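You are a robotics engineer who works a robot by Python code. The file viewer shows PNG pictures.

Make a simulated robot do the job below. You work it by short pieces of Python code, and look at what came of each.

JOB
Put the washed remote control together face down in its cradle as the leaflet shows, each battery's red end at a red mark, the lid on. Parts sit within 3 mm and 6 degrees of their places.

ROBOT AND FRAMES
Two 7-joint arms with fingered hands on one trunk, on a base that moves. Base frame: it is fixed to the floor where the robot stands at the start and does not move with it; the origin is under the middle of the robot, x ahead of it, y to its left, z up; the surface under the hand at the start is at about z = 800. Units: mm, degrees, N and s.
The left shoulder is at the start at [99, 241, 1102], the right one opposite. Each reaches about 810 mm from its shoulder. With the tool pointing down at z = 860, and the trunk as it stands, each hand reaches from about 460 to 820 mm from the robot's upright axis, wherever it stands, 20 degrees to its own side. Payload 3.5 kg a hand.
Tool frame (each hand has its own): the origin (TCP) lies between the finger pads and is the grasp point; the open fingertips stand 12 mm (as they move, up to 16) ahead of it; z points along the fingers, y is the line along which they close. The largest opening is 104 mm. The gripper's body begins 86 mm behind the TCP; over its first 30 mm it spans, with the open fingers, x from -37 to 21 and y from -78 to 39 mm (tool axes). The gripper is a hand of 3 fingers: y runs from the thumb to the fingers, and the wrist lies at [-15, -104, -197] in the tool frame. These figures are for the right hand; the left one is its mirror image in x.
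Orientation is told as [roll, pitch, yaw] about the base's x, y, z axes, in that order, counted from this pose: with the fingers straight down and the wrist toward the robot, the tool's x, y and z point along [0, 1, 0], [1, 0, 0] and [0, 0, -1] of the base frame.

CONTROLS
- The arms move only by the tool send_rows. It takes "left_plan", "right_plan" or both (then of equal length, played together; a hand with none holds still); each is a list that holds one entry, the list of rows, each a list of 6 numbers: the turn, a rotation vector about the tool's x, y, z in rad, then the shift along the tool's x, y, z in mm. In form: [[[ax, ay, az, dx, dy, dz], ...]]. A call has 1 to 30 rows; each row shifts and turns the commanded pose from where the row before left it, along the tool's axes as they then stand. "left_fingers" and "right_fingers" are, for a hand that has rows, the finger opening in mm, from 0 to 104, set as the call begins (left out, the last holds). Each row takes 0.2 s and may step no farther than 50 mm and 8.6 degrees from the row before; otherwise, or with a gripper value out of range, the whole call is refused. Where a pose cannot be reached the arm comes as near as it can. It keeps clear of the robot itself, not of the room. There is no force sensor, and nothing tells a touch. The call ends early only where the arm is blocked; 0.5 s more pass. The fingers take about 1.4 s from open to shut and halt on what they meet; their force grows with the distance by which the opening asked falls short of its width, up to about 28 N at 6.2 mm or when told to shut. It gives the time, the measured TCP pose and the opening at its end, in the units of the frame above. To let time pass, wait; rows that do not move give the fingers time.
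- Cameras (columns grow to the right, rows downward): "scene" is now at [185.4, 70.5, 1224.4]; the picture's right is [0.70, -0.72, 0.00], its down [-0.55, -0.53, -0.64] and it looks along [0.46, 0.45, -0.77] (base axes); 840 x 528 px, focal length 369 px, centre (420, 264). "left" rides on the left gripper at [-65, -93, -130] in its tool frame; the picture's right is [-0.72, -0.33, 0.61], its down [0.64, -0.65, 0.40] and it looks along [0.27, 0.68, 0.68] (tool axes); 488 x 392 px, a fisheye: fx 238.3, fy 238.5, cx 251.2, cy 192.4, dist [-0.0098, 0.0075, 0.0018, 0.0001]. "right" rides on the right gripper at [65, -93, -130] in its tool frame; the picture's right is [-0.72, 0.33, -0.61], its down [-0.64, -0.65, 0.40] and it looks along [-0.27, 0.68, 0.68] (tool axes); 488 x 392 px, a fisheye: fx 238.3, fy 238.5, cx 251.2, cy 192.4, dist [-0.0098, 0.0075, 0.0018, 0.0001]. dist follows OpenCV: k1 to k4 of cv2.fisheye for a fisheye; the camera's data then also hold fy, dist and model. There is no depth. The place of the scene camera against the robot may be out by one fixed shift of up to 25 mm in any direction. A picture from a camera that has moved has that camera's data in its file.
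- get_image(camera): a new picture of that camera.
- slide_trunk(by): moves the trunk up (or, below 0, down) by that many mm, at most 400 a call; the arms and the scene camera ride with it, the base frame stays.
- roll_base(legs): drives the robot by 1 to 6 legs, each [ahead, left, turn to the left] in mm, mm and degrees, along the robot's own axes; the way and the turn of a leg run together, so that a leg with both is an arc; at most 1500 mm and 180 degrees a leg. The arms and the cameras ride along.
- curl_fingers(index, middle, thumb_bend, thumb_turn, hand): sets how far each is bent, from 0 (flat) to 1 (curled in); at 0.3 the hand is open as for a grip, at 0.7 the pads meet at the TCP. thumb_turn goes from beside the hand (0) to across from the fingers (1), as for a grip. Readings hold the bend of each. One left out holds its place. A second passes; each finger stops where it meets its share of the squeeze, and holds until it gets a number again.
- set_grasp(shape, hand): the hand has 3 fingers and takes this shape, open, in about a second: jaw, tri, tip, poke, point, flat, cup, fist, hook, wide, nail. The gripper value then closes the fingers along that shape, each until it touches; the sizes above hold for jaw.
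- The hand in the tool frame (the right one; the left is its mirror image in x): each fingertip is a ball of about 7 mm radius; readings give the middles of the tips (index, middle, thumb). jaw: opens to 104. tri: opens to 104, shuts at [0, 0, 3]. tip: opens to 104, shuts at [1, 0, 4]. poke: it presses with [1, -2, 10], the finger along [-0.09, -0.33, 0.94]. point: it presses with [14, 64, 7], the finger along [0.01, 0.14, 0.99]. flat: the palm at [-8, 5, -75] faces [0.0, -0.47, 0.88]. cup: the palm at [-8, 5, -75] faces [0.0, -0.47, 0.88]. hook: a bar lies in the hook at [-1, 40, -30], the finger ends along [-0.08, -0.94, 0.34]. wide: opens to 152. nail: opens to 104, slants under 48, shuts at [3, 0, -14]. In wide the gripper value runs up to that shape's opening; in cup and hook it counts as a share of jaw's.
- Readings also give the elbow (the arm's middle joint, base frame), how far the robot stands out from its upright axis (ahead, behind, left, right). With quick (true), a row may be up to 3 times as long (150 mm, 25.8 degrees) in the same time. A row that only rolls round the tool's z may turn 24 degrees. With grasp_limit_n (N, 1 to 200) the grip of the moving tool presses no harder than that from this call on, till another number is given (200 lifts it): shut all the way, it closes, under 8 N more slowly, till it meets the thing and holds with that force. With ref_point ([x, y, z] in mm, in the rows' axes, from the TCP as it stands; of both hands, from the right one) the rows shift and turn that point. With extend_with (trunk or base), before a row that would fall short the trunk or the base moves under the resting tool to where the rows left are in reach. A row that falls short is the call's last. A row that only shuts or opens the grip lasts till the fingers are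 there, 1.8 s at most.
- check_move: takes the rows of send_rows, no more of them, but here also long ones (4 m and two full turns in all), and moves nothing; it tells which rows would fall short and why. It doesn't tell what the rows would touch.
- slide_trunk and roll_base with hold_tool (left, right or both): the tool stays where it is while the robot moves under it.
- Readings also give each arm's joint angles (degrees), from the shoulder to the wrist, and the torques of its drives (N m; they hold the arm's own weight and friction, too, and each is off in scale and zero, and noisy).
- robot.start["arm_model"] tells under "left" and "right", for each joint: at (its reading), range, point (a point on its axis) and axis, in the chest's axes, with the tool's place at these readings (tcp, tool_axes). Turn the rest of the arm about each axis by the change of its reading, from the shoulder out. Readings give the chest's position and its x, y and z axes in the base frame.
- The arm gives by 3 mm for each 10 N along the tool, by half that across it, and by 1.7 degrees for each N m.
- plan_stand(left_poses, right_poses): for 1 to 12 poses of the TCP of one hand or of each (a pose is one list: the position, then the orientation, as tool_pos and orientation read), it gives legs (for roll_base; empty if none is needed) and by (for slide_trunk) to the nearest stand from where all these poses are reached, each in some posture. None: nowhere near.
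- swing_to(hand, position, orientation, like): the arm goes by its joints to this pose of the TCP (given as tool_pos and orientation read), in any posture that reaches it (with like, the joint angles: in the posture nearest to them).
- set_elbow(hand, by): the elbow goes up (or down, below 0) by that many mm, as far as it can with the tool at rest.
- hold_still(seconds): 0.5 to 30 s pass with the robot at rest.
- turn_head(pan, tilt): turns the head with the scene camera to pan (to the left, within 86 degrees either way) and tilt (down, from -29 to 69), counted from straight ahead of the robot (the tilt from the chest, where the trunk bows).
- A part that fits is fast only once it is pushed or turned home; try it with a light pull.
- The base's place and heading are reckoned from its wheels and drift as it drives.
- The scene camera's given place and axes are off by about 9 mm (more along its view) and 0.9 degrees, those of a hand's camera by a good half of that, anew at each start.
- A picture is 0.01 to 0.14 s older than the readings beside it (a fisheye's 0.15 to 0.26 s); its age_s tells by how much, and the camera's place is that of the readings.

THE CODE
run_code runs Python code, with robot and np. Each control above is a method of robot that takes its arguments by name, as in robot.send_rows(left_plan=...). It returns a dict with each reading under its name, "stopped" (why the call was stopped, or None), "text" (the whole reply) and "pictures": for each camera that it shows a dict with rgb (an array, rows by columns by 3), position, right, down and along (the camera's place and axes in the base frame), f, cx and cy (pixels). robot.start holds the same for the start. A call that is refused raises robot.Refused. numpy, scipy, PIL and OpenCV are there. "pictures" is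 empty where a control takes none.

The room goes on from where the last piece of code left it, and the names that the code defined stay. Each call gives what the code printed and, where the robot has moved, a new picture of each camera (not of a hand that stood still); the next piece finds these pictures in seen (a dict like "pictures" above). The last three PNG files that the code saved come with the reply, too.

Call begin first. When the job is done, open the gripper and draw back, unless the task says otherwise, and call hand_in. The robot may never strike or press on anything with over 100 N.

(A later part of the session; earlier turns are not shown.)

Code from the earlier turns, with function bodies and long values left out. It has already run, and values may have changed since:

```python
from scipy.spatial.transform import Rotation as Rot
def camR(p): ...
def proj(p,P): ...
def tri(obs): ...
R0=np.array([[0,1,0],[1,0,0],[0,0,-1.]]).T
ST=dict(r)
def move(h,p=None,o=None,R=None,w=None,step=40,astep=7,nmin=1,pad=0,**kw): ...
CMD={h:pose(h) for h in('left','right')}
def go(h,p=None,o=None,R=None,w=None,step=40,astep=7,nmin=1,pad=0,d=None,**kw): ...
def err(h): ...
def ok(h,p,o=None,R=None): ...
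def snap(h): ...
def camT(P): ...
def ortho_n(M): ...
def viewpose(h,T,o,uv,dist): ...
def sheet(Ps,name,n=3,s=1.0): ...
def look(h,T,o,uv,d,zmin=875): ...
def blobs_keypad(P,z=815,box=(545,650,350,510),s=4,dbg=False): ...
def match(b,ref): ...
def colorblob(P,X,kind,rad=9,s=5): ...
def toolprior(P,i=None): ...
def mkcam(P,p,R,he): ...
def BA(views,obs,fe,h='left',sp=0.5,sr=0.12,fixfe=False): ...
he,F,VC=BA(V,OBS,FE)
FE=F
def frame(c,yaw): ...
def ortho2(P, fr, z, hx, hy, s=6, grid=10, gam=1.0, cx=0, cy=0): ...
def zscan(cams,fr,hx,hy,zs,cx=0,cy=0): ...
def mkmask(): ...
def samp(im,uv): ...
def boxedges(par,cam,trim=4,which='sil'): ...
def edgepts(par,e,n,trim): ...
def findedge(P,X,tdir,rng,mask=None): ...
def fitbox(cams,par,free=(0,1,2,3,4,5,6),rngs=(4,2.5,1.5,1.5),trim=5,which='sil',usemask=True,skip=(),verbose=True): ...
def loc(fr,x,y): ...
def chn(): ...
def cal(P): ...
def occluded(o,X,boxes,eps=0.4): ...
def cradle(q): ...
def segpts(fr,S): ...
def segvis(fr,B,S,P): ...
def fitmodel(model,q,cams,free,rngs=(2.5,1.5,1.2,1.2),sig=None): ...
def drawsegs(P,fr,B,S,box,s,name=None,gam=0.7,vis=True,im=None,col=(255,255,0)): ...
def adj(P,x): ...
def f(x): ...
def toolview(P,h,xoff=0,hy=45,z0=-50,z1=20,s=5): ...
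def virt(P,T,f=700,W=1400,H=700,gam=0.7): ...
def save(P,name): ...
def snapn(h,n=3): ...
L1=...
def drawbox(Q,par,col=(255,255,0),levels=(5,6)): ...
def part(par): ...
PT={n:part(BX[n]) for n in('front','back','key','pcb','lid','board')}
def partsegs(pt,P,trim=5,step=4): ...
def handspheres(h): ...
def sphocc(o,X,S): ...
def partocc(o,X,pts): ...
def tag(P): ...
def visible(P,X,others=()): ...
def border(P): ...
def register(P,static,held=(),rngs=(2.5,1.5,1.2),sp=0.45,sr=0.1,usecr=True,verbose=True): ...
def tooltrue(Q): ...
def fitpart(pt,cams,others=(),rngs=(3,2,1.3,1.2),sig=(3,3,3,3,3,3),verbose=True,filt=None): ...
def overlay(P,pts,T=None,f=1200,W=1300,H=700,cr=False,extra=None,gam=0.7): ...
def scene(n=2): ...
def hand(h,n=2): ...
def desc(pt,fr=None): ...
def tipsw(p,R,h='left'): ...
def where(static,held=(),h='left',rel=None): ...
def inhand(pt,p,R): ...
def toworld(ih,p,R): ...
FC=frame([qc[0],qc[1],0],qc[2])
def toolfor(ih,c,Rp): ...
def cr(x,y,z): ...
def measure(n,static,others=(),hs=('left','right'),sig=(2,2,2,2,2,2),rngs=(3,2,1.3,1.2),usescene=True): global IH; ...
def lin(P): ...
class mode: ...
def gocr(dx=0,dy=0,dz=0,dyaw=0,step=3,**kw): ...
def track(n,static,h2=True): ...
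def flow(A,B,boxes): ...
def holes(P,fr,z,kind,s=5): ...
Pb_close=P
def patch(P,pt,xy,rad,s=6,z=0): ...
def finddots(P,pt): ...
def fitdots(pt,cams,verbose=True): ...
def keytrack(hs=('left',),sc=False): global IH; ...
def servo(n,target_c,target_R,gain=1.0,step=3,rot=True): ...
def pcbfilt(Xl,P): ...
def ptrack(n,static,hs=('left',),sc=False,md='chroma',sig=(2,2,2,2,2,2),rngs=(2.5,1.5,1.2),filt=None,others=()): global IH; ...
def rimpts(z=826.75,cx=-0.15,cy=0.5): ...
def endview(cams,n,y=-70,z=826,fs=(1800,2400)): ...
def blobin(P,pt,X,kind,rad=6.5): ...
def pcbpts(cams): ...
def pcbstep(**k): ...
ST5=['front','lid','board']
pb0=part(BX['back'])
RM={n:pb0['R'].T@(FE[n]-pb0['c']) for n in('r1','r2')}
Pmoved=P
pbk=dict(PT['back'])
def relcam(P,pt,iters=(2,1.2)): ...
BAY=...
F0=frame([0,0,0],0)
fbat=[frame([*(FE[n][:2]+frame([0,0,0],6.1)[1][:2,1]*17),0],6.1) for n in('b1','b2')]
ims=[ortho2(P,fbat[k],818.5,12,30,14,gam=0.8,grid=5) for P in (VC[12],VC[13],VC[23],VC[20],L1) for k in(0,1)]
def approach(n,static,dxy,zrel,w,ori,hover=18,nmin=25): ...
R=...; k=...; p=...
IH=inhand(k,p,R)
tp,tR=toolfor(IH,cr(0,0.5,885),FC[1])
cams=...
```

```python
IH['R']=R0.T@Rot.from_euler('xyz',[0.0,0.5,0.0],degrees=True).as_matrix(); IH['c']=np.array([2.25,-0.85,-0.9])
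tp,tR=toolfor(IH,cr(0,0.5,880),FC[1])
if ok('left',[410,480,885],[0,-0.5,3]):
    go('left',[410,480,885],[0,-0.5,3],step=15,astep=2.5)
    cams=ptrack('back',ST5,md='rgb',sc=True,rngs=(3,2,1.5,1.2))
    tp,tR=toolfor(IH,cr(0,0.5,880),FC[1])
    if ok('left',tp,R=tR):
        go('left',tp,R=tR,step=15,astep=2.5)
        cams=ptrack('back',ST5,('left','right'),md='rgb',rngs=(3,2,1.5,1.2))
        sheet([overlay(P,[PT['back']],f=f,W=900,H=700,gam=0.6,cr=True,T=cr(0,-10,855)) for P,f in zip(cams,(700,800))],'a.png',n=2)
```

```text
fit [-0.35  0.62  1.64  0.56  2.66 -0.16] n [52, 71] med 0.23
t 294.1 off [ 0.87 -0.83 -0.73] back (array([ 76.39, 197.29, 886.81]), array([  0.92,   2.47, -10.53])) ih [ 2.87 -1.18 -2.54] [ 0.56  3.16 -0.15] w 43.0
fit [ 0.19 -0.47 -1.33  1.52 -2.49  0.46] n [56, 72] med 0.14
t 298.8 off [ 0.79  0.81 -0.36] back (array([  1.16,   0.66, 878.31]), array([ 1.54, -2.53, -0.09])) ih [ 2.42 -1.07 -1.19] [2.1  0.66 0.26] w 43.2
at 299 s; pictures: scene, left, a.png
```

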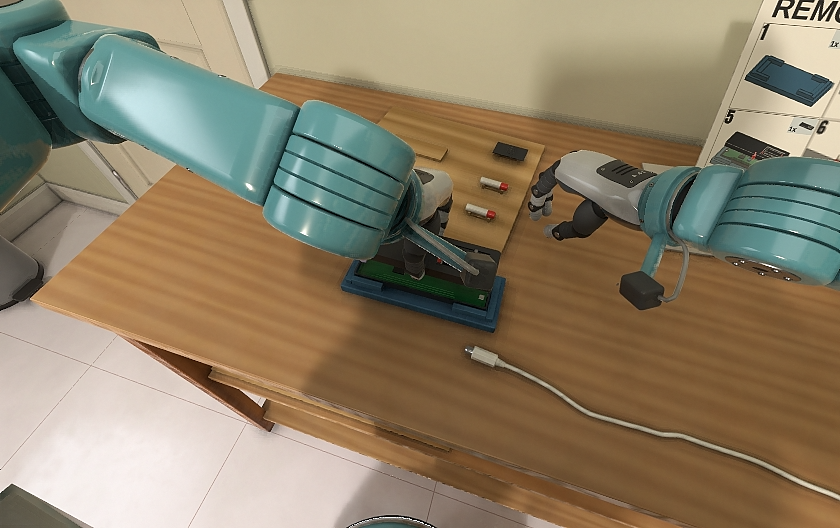

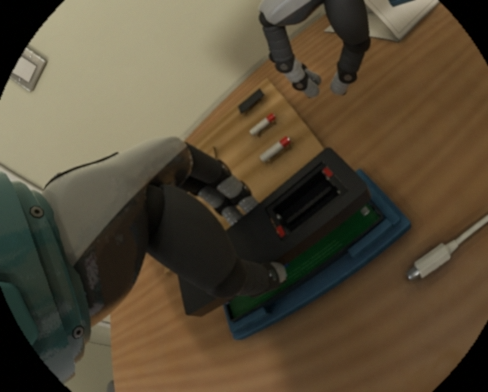

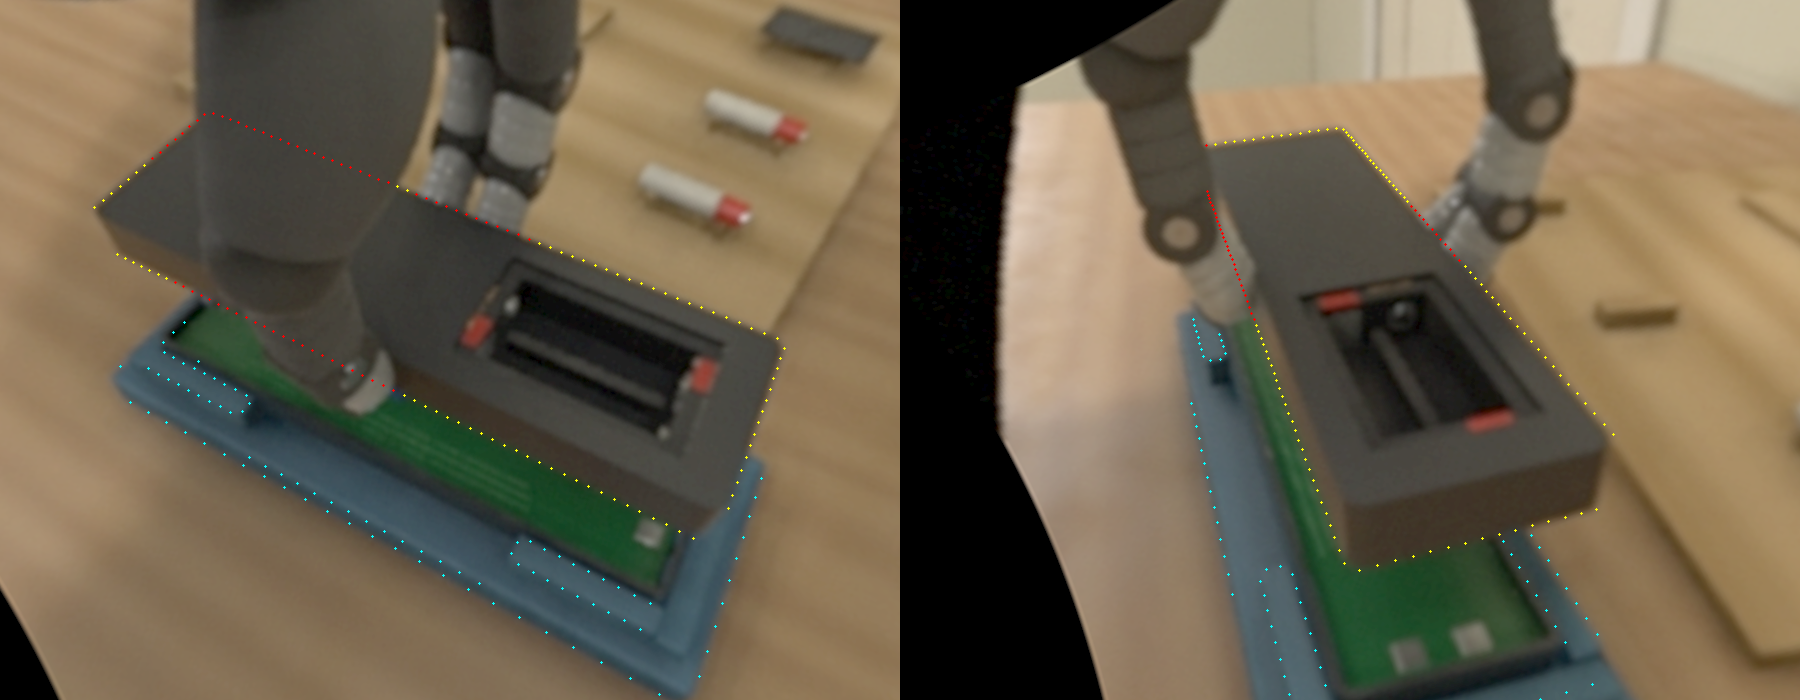

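```python
ST6=['lid','board']
def redpts(cams,pt,verbose=True):
    out={}
    for n,X in RM.items():
        ob=[(P,blobin(P,pt,X,'red',rad=8)) for P in cams if visible(P,(pt['R']@X+pt['c'])[None])[0]]; ob=[(P,*u) for P,u in ob if u is not None]
        if len(ob)>1:
            Y,res=tri(ob); out[n]=FC[1].T@(Y-FC[0])
            if verbose: print(n,out[n],'-> centre',out[n]-FC[1].T@pt['R']@X,res)
    return out
def btrack(sig=(1.5,1.5,1.5,1.5,1.5,1.5),rngs=(2.5,1.5,1.2)):
    global IH
    n='back'; PT[n]=toworld(IH,*CMD['left'])
    cams=[register(hand(h),ST6,[n,'front']) for h in('left','right')]; p,R=tooltrue(cams[0])
    PT[n]=fitpart(toworld(IH,p,R),cams,sig=sig,rngs=rngs); IH=inhand(PT[n],p,R)
    print('t',ST['time'],'off',p-CMD['left'][0],n,desc(PT[n],FC),'ih',IH['c'],Rot.from_matrix(R0@IH['R']).as_euler('xyz',degrees=True),'w',ST['left_width'])
    redpts(cams,PT[n]); return cams
servo('back',cr(-0.1,0.5,862),FC[1],step=5); cams=btrack()
servo('back',cr(-0.1,0.5,851),FC[1],step=4,gain=0.8); cams=btrack()
sheet([overlay(P,[PT['back']],f=f,W=900,H=700,gam=0.55,extra=rimpts(),T=cr(0,-25,835)) for P,f in zip(cams,(850,1300))],'a.png',n=2)
```

```text
reg left [ 0.48  0.11 -0.08  0.15  0.06 -0.2 ] n 122 med 0.12
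reg right [ 0.37  1.63 -2.81  0.02 -0.   -0.19] n 73 med 0.26
fit [ 0.51  0.06 -0.49 -0.03  0.08 -0.02] n [42, 74] med 0.21
t 301.1 off [ 0.77  0.94 -0.79] back (array([  0.41,   0.68, 861.09]), array([0.24, 0.25, 0.02])) ih [ 2.49 -0.57 -0.7 ] [2.07 0.74 0.25] w 43.2
r1 [  6.86 -70.45 859.76] -> centre [ -0.08   0.66 861.57] [array([-0.1, -0.1]), array([-0.1,  0. ])]
r2 [ -6.5  -20.1  859.07] -> centre [  0.8    0.71 860.52] [array([0.1, 0.1]), array([ 0.1, -0. ])]
reg left [ 0.67  0.07 -0.07  0.03  0.02 -0.19] n 115 med 0.17
reg right [ 0.21  1.79 -2.86  0.02 -0.01 -0.26] n 70 med 0.21
fit [-0.33  0.09  0.52 -0.    0.17 -0.07] n [57, 74] med 0.12
t 302.9 off [ 0.75  0.48 -0.89] back (array([ -0.46,   0.19, 851.4 ]), array([-0.29,  0.2 , -0.02])) ih [ 2.56 -0.89 -1.23] [2.07 0.9  0.18] w 43.2
r1 [  5.92 -71.01 850.81] -> centre [ -0.98   0.11 851.95] [array([-0., -0.]), array([-0.,  0.])]
r2 [ -7.38 -20.79 849.71] -> centre [ -0.06   0.03 850.97] [array([-0., -0.]), array([-0.,  0.])]
at 303 s; pictures: scene, left, a.png
```

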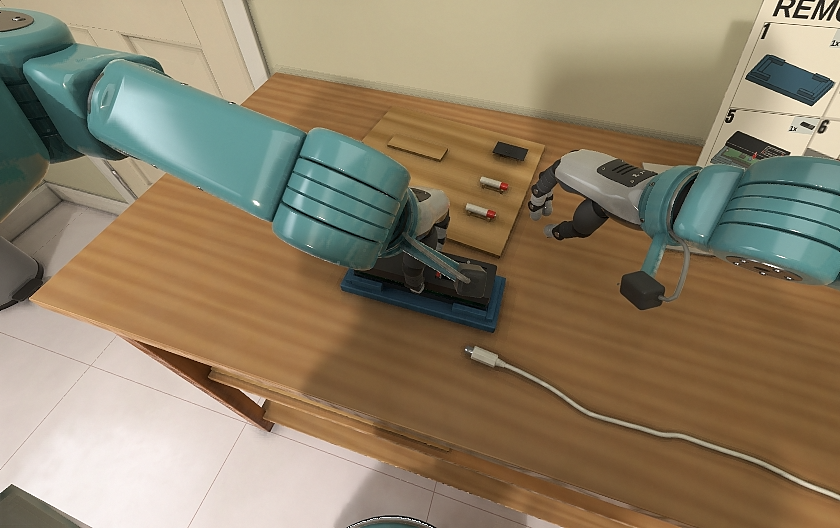

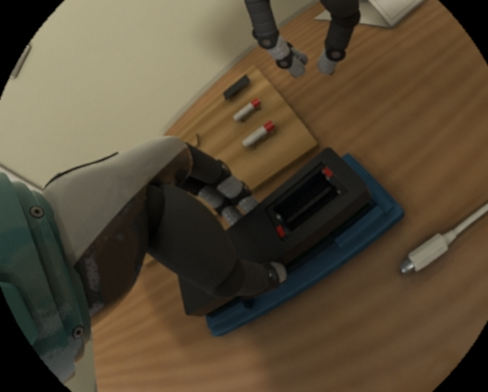

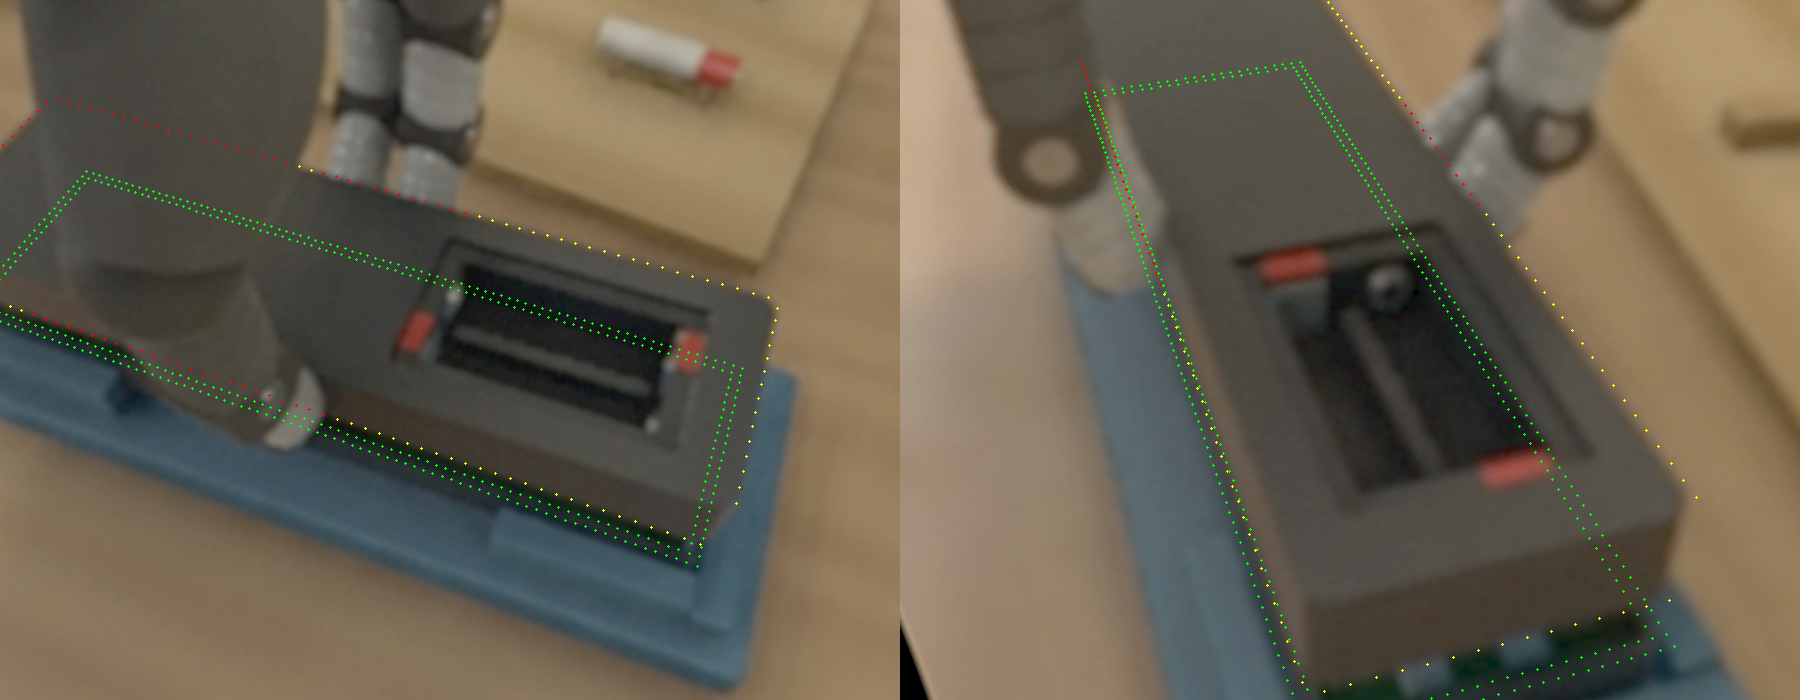

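```python
print(err('right'),err('left'),ST['chest position'])
P=hand('right'); print(np.array(P['position']), toolprior(P)[0]-P['meas'][0], toolprior(P)[0]-CMD['right'][0])
Q=register(P,ST6,['back','front'],sp=2,sr=0.3,rngs=(4,3,2,1.5,1.2)); print(tooltrue(Q)[0]-P['meas'][0])
sheet([overlay(X,[PT['board'],PT['lid']],f=500,W=900,H=700,gam=0.7,cr=True,T=cr(60,-20,810)) for X in (P,Q)],'a.png',n=2)
```

```text
(array([0.3, 1.1, 0.1]), array([-0.13, -0.03,  0.17])) (array([ 0. ,  1.7, -0.1]), array([-0.14,  0.09, -0.36])) [24.8, 105.5, 1101.0]
[371.71  93.38 962.27] [ 0.2   0.33 -2.14] [ 0.5   1.53 -2.04]
reg right [ 0.57  1.51 -3.03  0.14  0.08 -0.22] n 70 med 0.22
[ 0.56  0.31 -3.61]
at 303 s; pictures: scene, a.png
```

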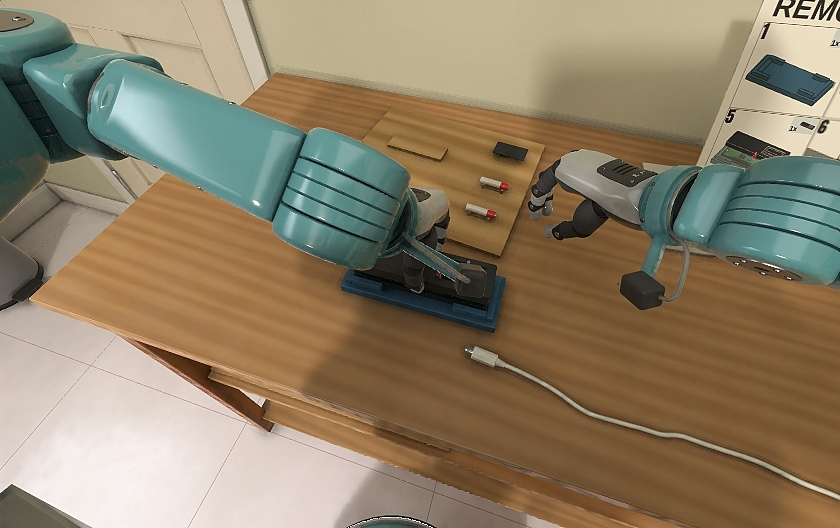

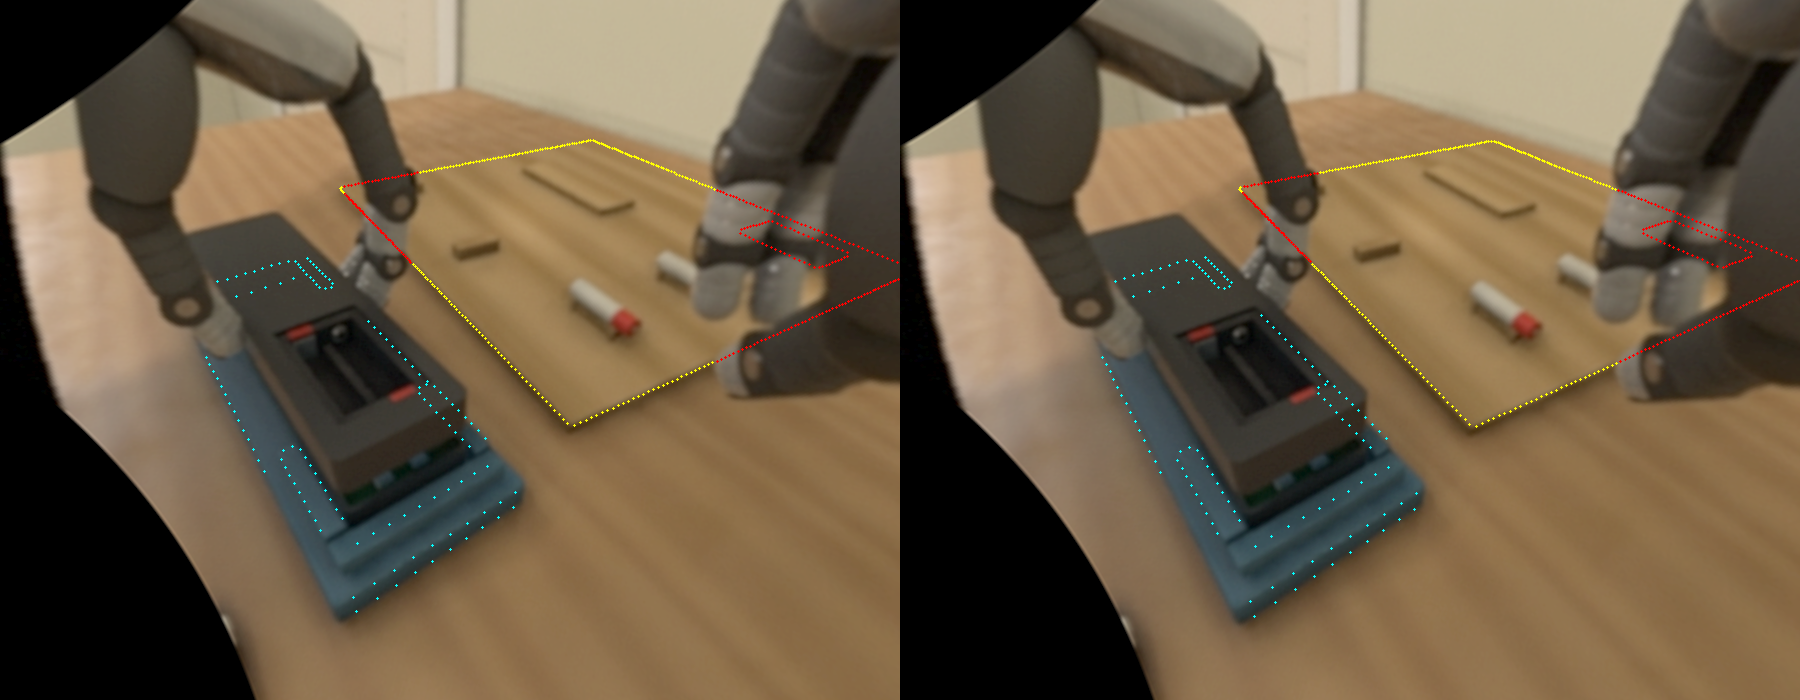

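```python
PADS={'pad1':cr(7.19,-75.2,823.11),'pad2':cr(-6.78,-75.28,823.21)}
Pr=P
for nm,Rc in(('prior',Pr),('reg',Q)):
    print(nm)
    for n in('b1','b2'):
        Y=colorblob(Rc,FE[n],'red',rad=14)
        if Y is not None: print(n,proj(Rc,Y)-proj(Rc,FE[n]))
    g=fitpart(PT['back'],[cams[0],Rc],sig=(1.5,)*6,rngs=(2.5,1.5,1.2)); print(desc(g,FC)); redpts([cams[0],Rc],g)
sheet([ortho2(X,FC,z,32,22,12,gam=0.45,cy=-72,grid=5) for z in(823.1,826.75) for X in (Pr,Q,cams[0])],'a.png',n=3)
```

```text
prior
b2 [-0.95 -1.09]
fit [-0.64  0.03  1.32  0.49  0.34  0.24] n [52, 75] med 0.1
(array([ -1.09,   0.23, 852.72]), array([0.2 , 0.54, 0.22]))
r1 [  5.5  -70.89 851.73] -> centre [ -1.67   0.19 853.52] [array([-0.3, -0.2]), array([-0.4,  0.2])]
r2 [ -8.5  -21.36 851.74] -> centre [ -1.27  -0.52 853.13] [array([-0.2, -0.2]), array([-0.2,  0.1])]
reg
b2 [-2.14 -0.28]
fit [-0.02 -0.03  0.1   0.14 -0.12  0.02] n [57, 75] med 0.11
(array([ -0.47,   0.16, 851.51]), array([-0.16,  0.08,  0.  ]))
r1 [  6.02 -71.01 850.76] -> centre [ -0.89   0.11 852.05] [array([-0.1, -0.1]), array([-0.1,  0.1])]
r2 [ -7.3  -20.78 849.78] -> centre [ -0.     0.04 851.1 ] [array([-0.1, -0.1]), array([-0.1,  0.1])]
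at 303 s; pictures: a.png
```

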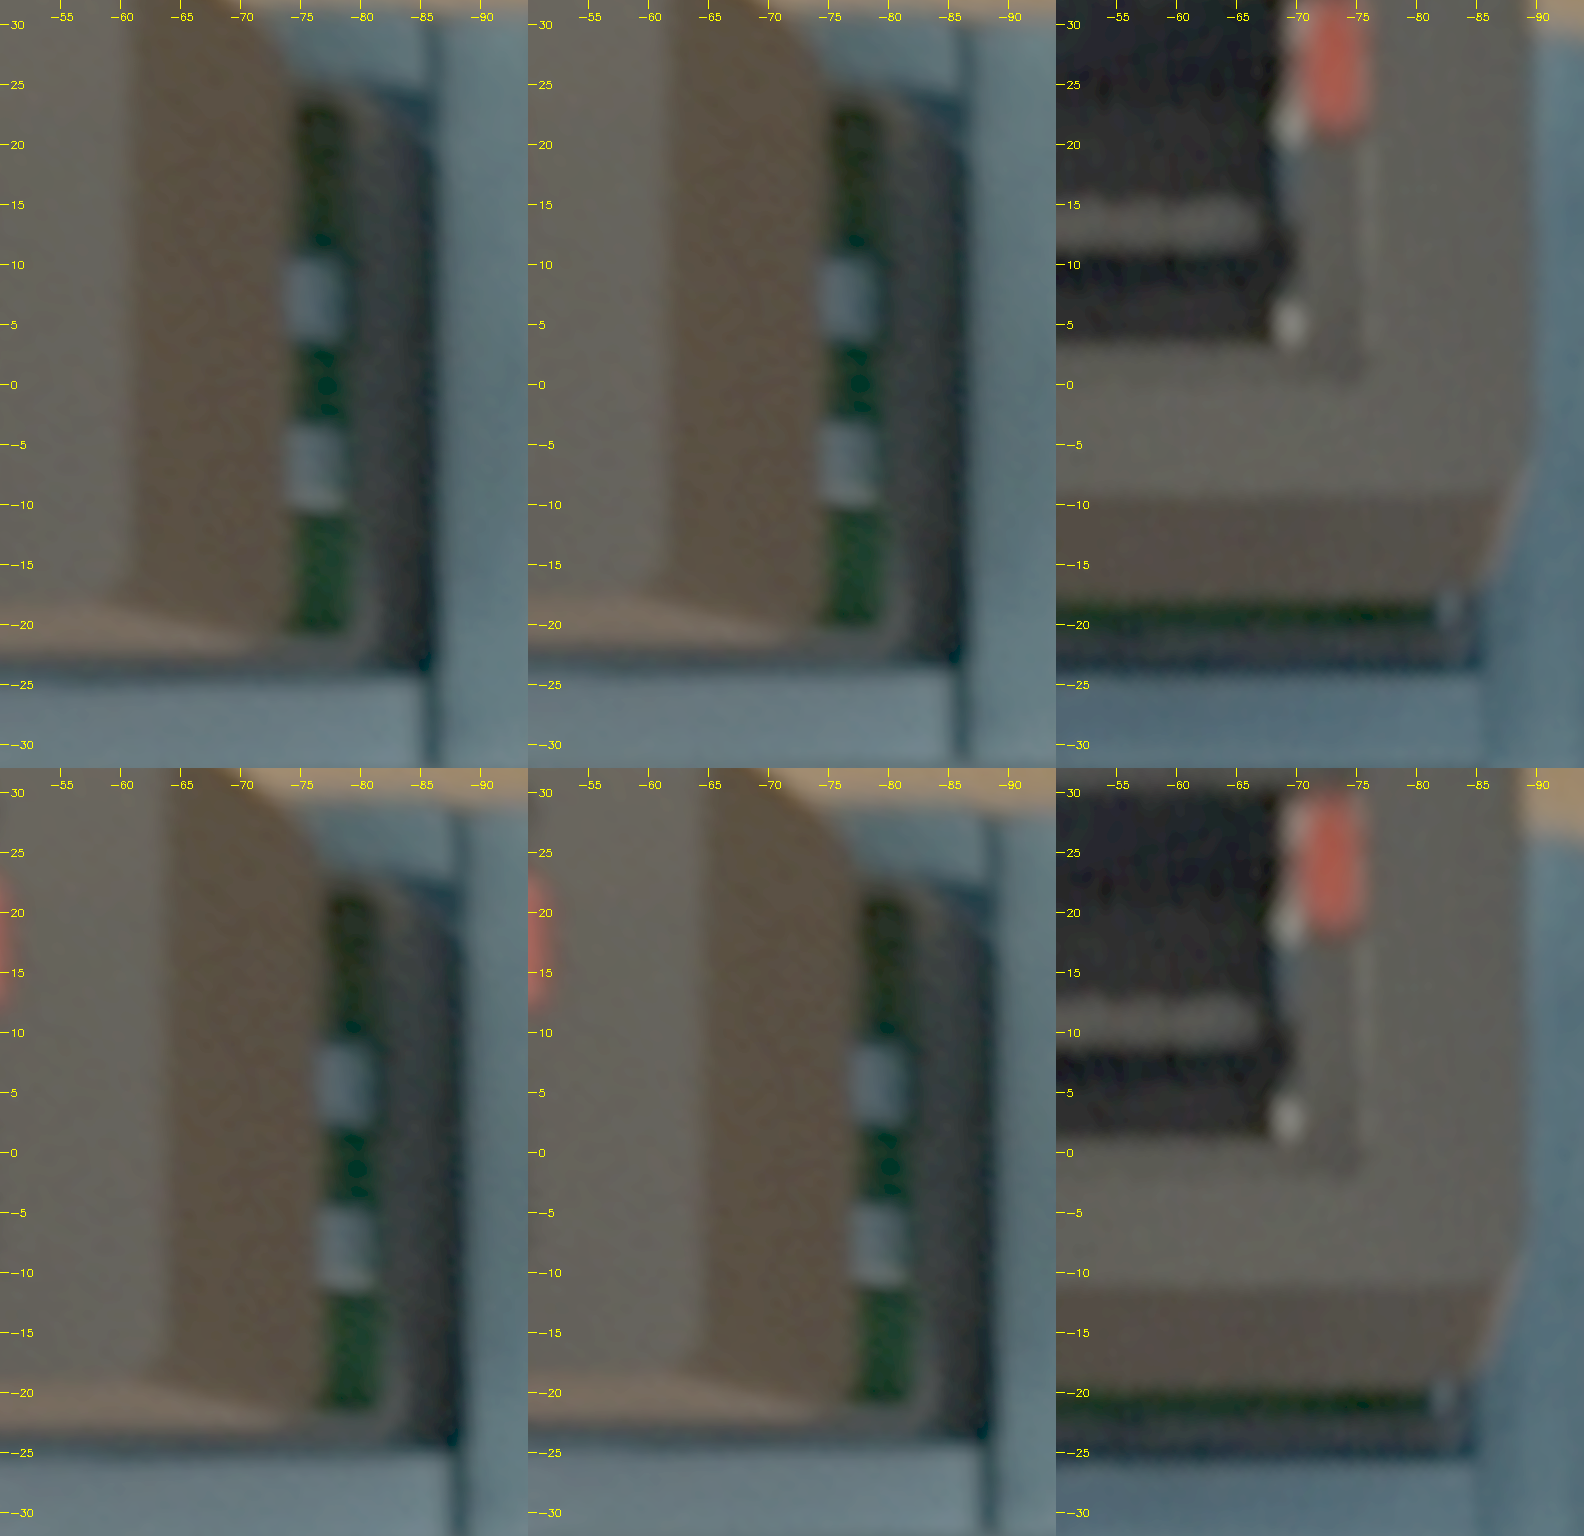

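```python
ref_img=cams[0]; bx=[(318,162,340,184),(270,220,294,242),(186,285,212,312)]
def bstep(**k):
    gocr(**k); PT['back']=toworld(IH,*CMD['left'])
    cams=[register(hand(h),ST6,['back','front'],verbose=False) for h in('left','right')]; p,R=tooltrue(cams[0]); PT['back']=toworld(IH,p,R)
    print('cmd z',CMD['left'][0][2].round(1),'off',p-CMD['left'][0],'flow',flow(ref_img,cams[0],bx),desc(PT['back'],FC)); redpts(cams,PT['back']); return cams
cams=bstep(dx=0.5,dy=0.3,dz=-5)
cams=bstep(dz=-2)
cams=bstep(dz=-1.5)
sheet([virt(P,cr(0,-60,830),f,900,700,0.45)['rgb'] for P,f in zip(cams,(1500,1900))],'a.png',n=2)
```

```text
cmd z 846.2 off [ 0.69  1.06 -0.38] flow [(0.0, 0.0, 1.0), (0.0, 0.0, 0.99), (0.2, 0.0, 0.88)] (array([  0.12,   1.06, 846.92]), array([-0.24,  0.29, -0.05]))
r1 [  6.92 -70.17 845.67] -> centre [  0.06   0.96 846.88] [array([-0., -0.]), array([-0.,  0.])]
r2 [ -6.49 -19.67 844.5 ] -> centre [  0.84   1.14 845.77] [array([0.1, 0.1]), array([ 0.1, -0. ])]
cmd z 844.2 off [ 0.82  0.8  -0.72] flow [(0.0, 0.0, 1.0), (0.0, -0.2, 0.98), (0.0, -0.2, 0.82)] (array([  0.19,   0.78, 844.58]), array([-0.16,  0.21, -0.02]))
r1 [  6.77 -70.39 843.78] -> centre [ -0.12   0.73 845.09] [array([-0.2, -0.2]), array([-0.2,  0.1])]
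r2 [ -6.61 -20.07 842.66] -> centre [  0.71   0.75 843.96] [array([-0., -0.]), array([-0.,  0.])]
cmd z 842.7 off [ 0.79  0.89 -0.22] flow [(0.0, 0.0, 0.99), (0.2, 0.0, 0.99), (-0.2, -0.2, 0.71)] (array([  0.18,   0.87, 843.58]), array([-0.21,  0.23, -0.03]))
r1 [  6.79 -70.33 842.67] -> centre [ -0.09   0.8  843.92] [array([-0.1, -0.1]), array([-0.1,  0.1])]
r2 [ -6.53 -19.93 841.53] -> centre [  0.79   0.88 842.81] [array([-0., -0.]), array([-0.,  0.])]
at 308 s; pictures: scene, left, a.png
```

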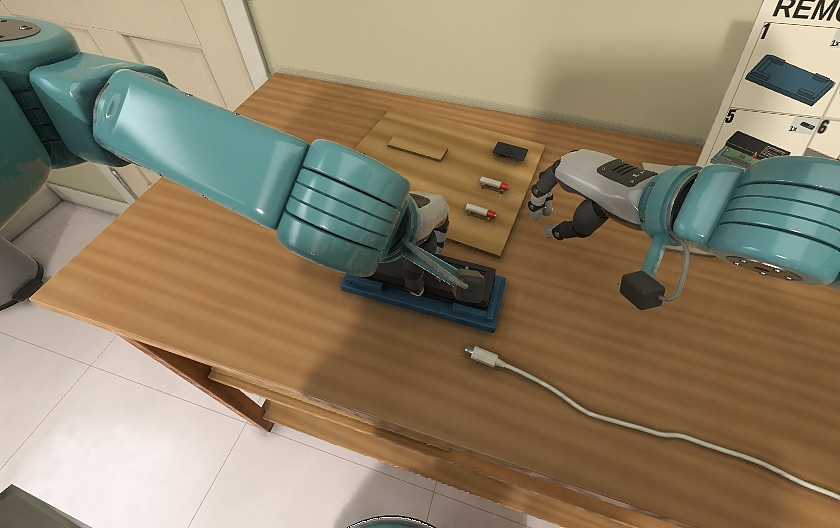

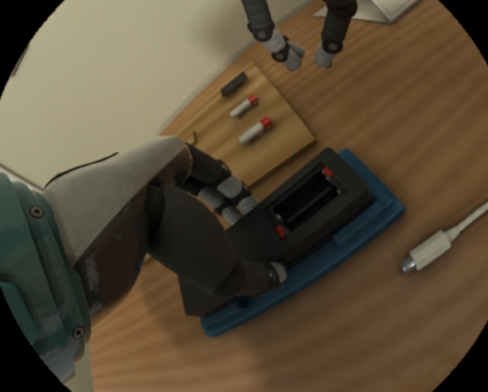

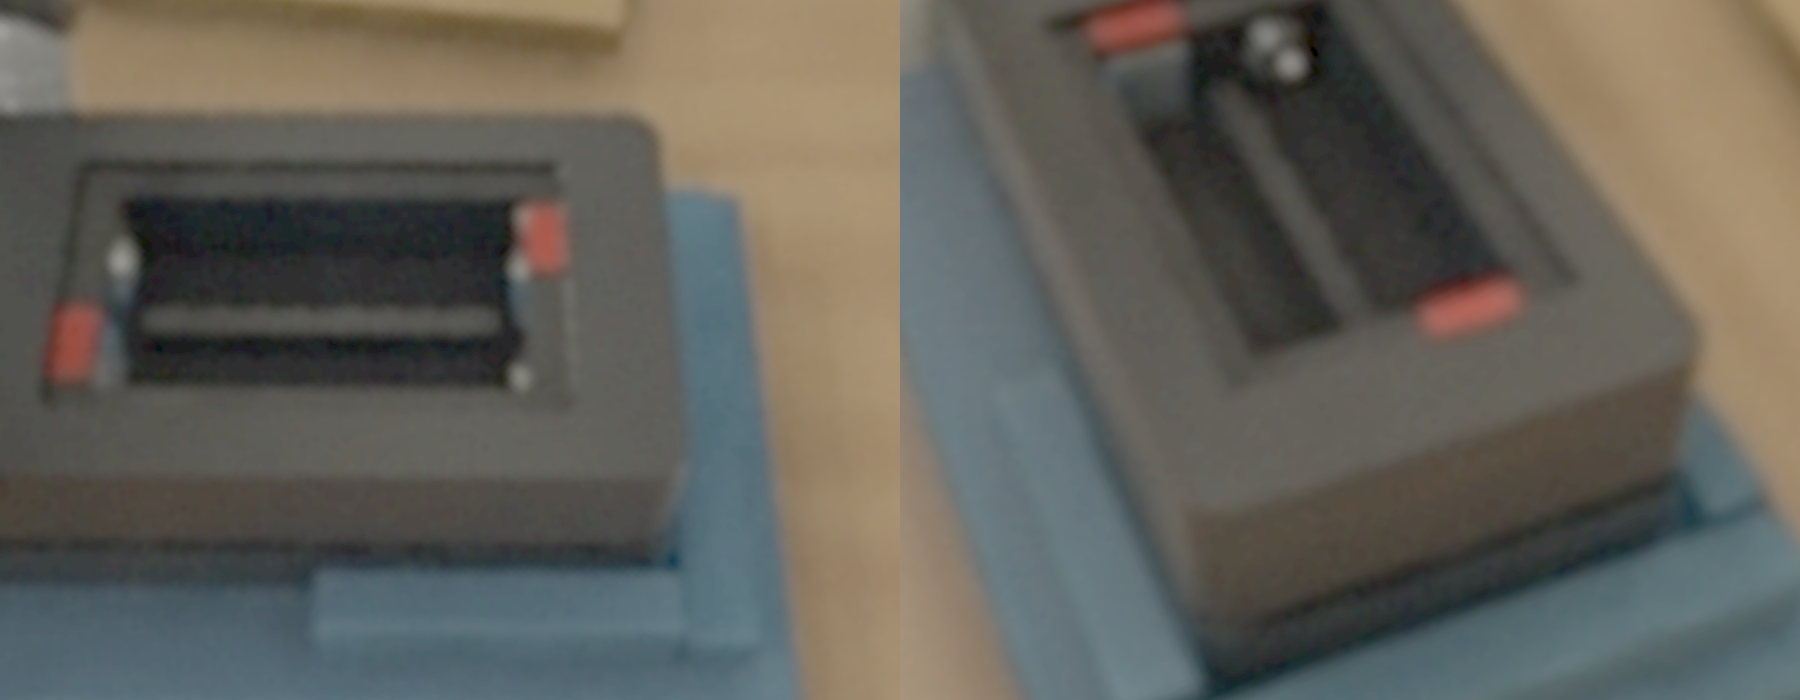

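```python
cams=bstep(dx=-0.2,dy=-0.3,dz=-1.5)
cams=bstep(dz=-1.3)
cams=bstep(dz=-1.0)
sheet([virt(P,cr(0,-60,830),f,900,700,0.45)['rgb'] for P,f in zip(cams,(1500,1900))],'a.png',n=2)
```

```text
cmd z 841.2 off [ 0.46  0.9  -0.03] flow [(0.2, 0.2, 0.99), (0.0, -0.2, 0.98), (-0.4, -0.2, 0.73)] (array([ -0.33,   0.67, 842.27]), array([-0.24,  0.3 , -0.05]))
r1 [  6.36 -70.53 841.23] -> centre [ -0.48   0.6  842.44] [array([-0.2, -0.1]), array([-0.2,  0.1])]
r2 [ -6.88 -20.07 840.08] -> centre [  0.44   0.74 841.34] [array([-0.1, -0.1]), array([-0.1,  0. ])]
cmd z 839.9 off [0.73 0.94 0.09] flow [(0.0, 0.0, 0.99), (-0.2, -0.4, 0.94), (-0.8, -0.4, 0.55)] (array([ -0.07,   0.64, 841.08]), array([-0.27,  0.22, -0.02]))
r1 [  6.38 -70.54 840.7 ] -> centre [ -0.51   0.59 841.88] [array([-0.1, -0.1]), array([-0.1,  0. ])]
r2 [ -6.88 -20.31 839.59] -> centre [  0.43   0.5  840.85] [array([-0., -0.]), array([-0.,  0.])]
cmd z 838.9 off [0.83 0.87 0.63] flow [(-0.2, -0.2, 0.99), (-0.6, -0.4, 0.95), (-1.0, -0.2, 0.53)] (array([  0.01,   0.55, 840.63]), array([-0.28,  0.16, -0.01]))
r1 [  6.38 -70.56 840.65] -> centre [ -0.52   0.56 841.81] [array([-0.1, -0. ]), array([-0.1,  0. ])]
r2 [ -6.91 -20.37 839.55] -> centre [  0.4    0.45 840.81] [array([-0.1, -0.1]), array([-0.1,  0.1])]
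at 313 s; pictures: scene, a.png
```

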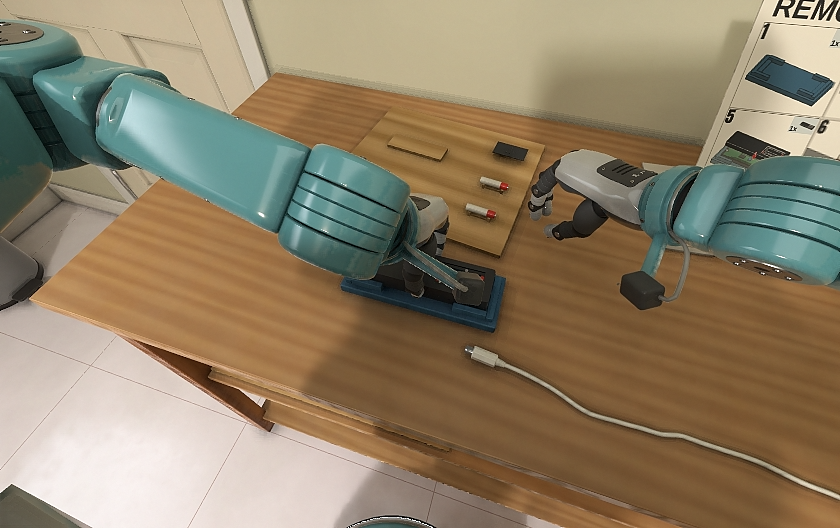

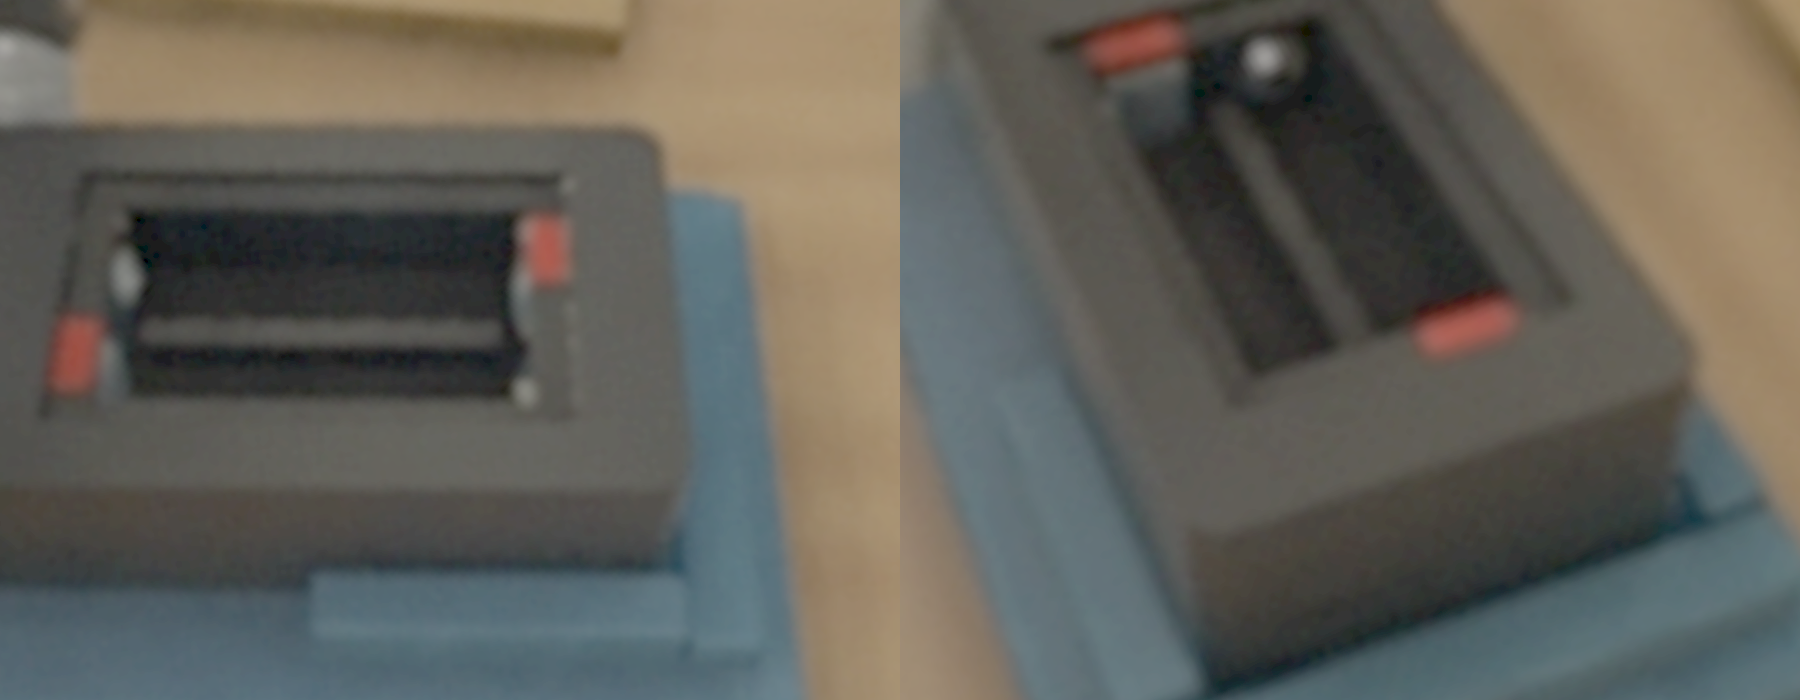

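```python
gocr(dz=1.0); go('left',w=58); go('left',d=[0,0,30],step=6)
PT['back']=dict(PT['back'],c=cr(-0.1,0.5,841.5),R=FC[1].copy())
cams=[register(hand(h),ST6,['back','front']) for h in('left','right')]; redpts(cams,PT['back'])
g=fitpart(PT['back'],cams,sig=(1,1,1,.5,.5,.5),rngs=(2,1.2)); print(desc(g,FC))
go('left',o=[0,0,13.2],w=3); print(ST['left_fingertips'])
for y in(35,-5):
    go('left',cr(-0.6,y-2,862),step=10)
    go('left',cr(-0.6,y-2,855),step=3); z0=err('left')[0][2]; t0=np.array(ST['left_joint torques'])
    go('left',cr(-0.6,y-2,848.5),step=1.5,pad=2); print(y,err('left'),z0,np.array(ST['left_joint torques'])-t0,ST['left_fingertips'])
    go('left',cr(-0.6,y-2,866),step=4)
go('left',[350,385,900],[0,10,12],step=20,astep=4)
cams=[register(hand(h),ST6,['back','front']) for h in('left','right')]+[register(scene(),ST6,['back','front'],rngs=(4,2,1.2),sp=2,sr=0.3)]
redpts(cams,PT['back']); g=fitpart(PT['back'],cams,sig=(1,1,1,.5,.5,.5),rngs=(2,1.2)); print(desc(g,FC))
save(overlay(cams[2],[g],f=3000,W=1400,H=800,gam=0.5),'a.png')
```

```text
reg left [ 0.54  0.44 -0.16  0.03  0.   -0.15] n 117 med 0.15
reg right [ 0.63  1.44 -2.76  0.05  0.03 -0.11] n 75 med 0.27
r1 [  6.35 -70.78 841.  ] -> centre [ -0.57   0.33 842.48] [array([-0.1, -0.1]), array([-0.1,  0. ])]
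r2 [ -6.96 -20.35 839.61] -> centre [  0.34   0.46 841.  ] [array([-0.2, -0.2]), array([-0.2,  0.1])]
fit [-1.07  0.26  1.3  -1.21  0.01 -0.69] n [42, 80] med 0.08
(array([ -1.17,   0.76, 842.8 ]), array([-1.21, -0.  , -0.69]))
[[-5.7, 29.6, 3.7], [10.9, 28.4, 4.3], [0.3, -30.3, 3.0]]
35 (array([1. , 1.1, 6.1]), array([-0.29, -0.07, -0.4 ])) 1.5 [-3.03  0.52 -3.35 -1.15  0.94 -0.08 -0.19] [[-6.3, 8.3, 3.1], [11.1, 7.9, 3.3], [0.1, -8.1, 2.2]]
-5 (array([0.6, 0.4, 6. ]), array([-0.31,  0.03, -0.3 ])) 0.2 [-3.74  0.72 -3.55 -1.56  0.99  0.3  -0.17] [[-5.7, 7.8, 4.5], [10.9, 9.1, 4.7], [0.7, -8.8, 3.0]]
reg left [ 0.25  3.36 -0.98 -0.55 -0.08 -0.19] n 147 med 0.16
reg right [ 1.37  1.27 -2.41  0.01  0.11  0.02] n 97 med 0.2
reg scene [-1.78  0.15 -1.42 -0.21 -0.26  0.  ] n 210 med 0.12
r1 [  7.63 -70.49 839.99] -> centre [  0.71   0.62 841.47] [array([ 0.1, -0.1]), array([-0.1,  0.2]), array([-0.2, -0.1])]
r2 [ -6.62 -20.23 839.39] -> centre [  0.68   0.58 840.78] [array([-0.3, -0.2]), array([-0.2, -0.1]), array([0.1, 0.1])]
fit [-0.1   0.75  0.28 -0.65 -0.36 -0.01] n [66, 83, 62] med 0.13
(array([ -0.2 ,   1.25, 841.78]), array([-0.65, -0.36, -0.  ]))
at 331 s; pictures: scene, left, a.png
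```

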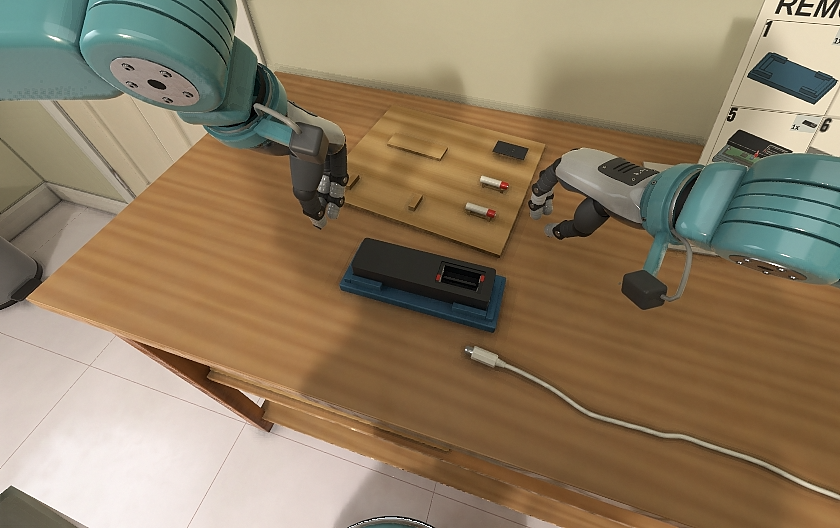

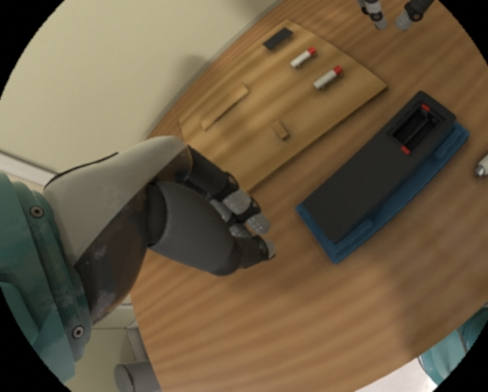

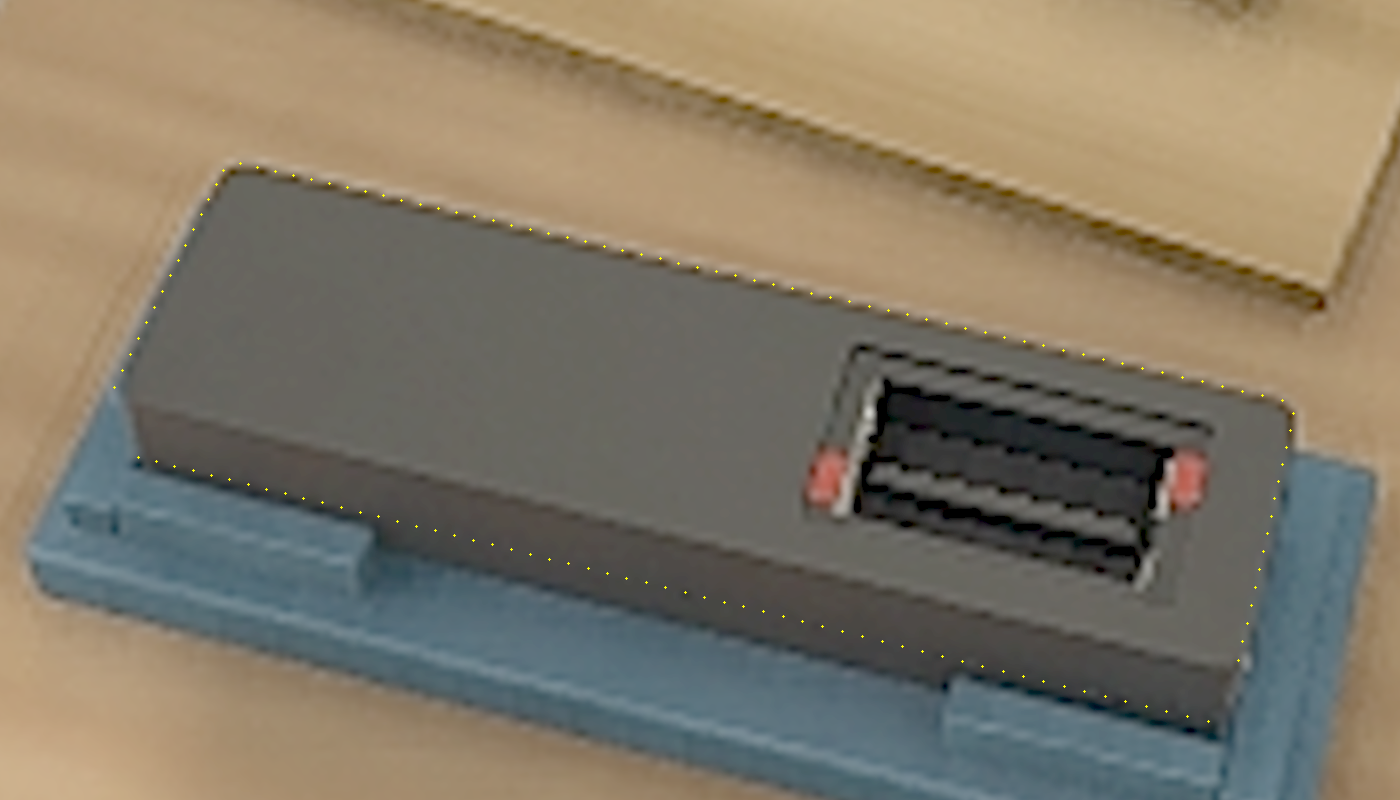

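```python
go('right',[450,60,950],[0,-5,30],step=25,astep=5)
W=[]
def look2(h,T,o,uv,d,zmin=885):
    p=viewpose(h,T,o,uv,d); p[2]=max(p[2],zmin)
    if ok(h,p,o):
        go(h,p,o,step=25,astep=5); W.append(hand(h,2)); print(len(W)-1,p,o,err(h),ST['chest position'])
Cb=cr(0,-35,840)
look2('left',Cb,[0,15,12],(350,160),200,890)
look2('left',Cb,[0,10,-30],(350,170),210,890)
look2('left',[560,270,816],[0,10,8],(330,170),230,880)
look2('left',[620,270,816],[0,15,45],(340,170),210,880)
look2('left',[480,260,825],[0,10,40],(350,180),260,900)
go('left',[430,480,930],[0,0,8],step=30)
look2('right',Cb,[0,10,0],(150,160),210,890)
look2('right',Cb,[0,10,45],(150,170),210,890)
look2('right',[560,270,816],[0,5,25],(150,180),220,885)
go('right',[450,60,950],[0,-5,30],step=25,astep=5)
sheet(W,'a.png',n=4,s=0.9)
```

```text
0 [356.95 324.14 890.  ] [0, 15, 12] (array([0.8, 1.7, 0.3]), array([-0.03, -0.31, -0.37])) [22.7, 105.8, 1105.9]
1 [418.55 319.5  890.  ] [0, 10, -30] (array([1.6, 2.3, 0. ]), array([-0.14, -0.04, -0.28])) [24.3, 105.3, 1104.9]
2 [517.13 337.78 880.  ] [0, 10, 8] (array([1.6, 0.7, 0.4]), array([-0.01,  0.1 , -0.2 ])) [23.7, 105.4, 1106.0]
3 [553.52 315.36 880.  ] [0, 15, 45] (array([-0.4,  0.7,  0.3]), array([-0.07, -0.07, -0.47])) [24.5, 104.6, 1106.5]
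4 [406.27 307.79 920.95] [0, 10, 40] (array([0.9, 1.6, 0.6]), array([-0.2 ,  0.09,  0.02])) [24.8, 104.6, 1105.9]
5 [369.24 143.58 890.88] [0, 10, 0] (array([0.7, 0. , 0.5]), array([-0.2 , -0.1 ,  0.03])) [24.8, 106.3, 1105.5]
6 [441.54 166.49 894.14] [0, 10, 45] (array([ 0.2,  1.2, -1.4]), array([-0. ,  0. , -0.1])) [24.8, 106.3, 1105.5]
7 [581.08 186.59 885.  ] [0, 5, 25] (array([-0.5,  1.2,  1.6]), array([-0.01, -0.22,  0.11])) [24.8, 106.3, 1105.5]
at 355 s; pictures: scene, right, left, a.png
```

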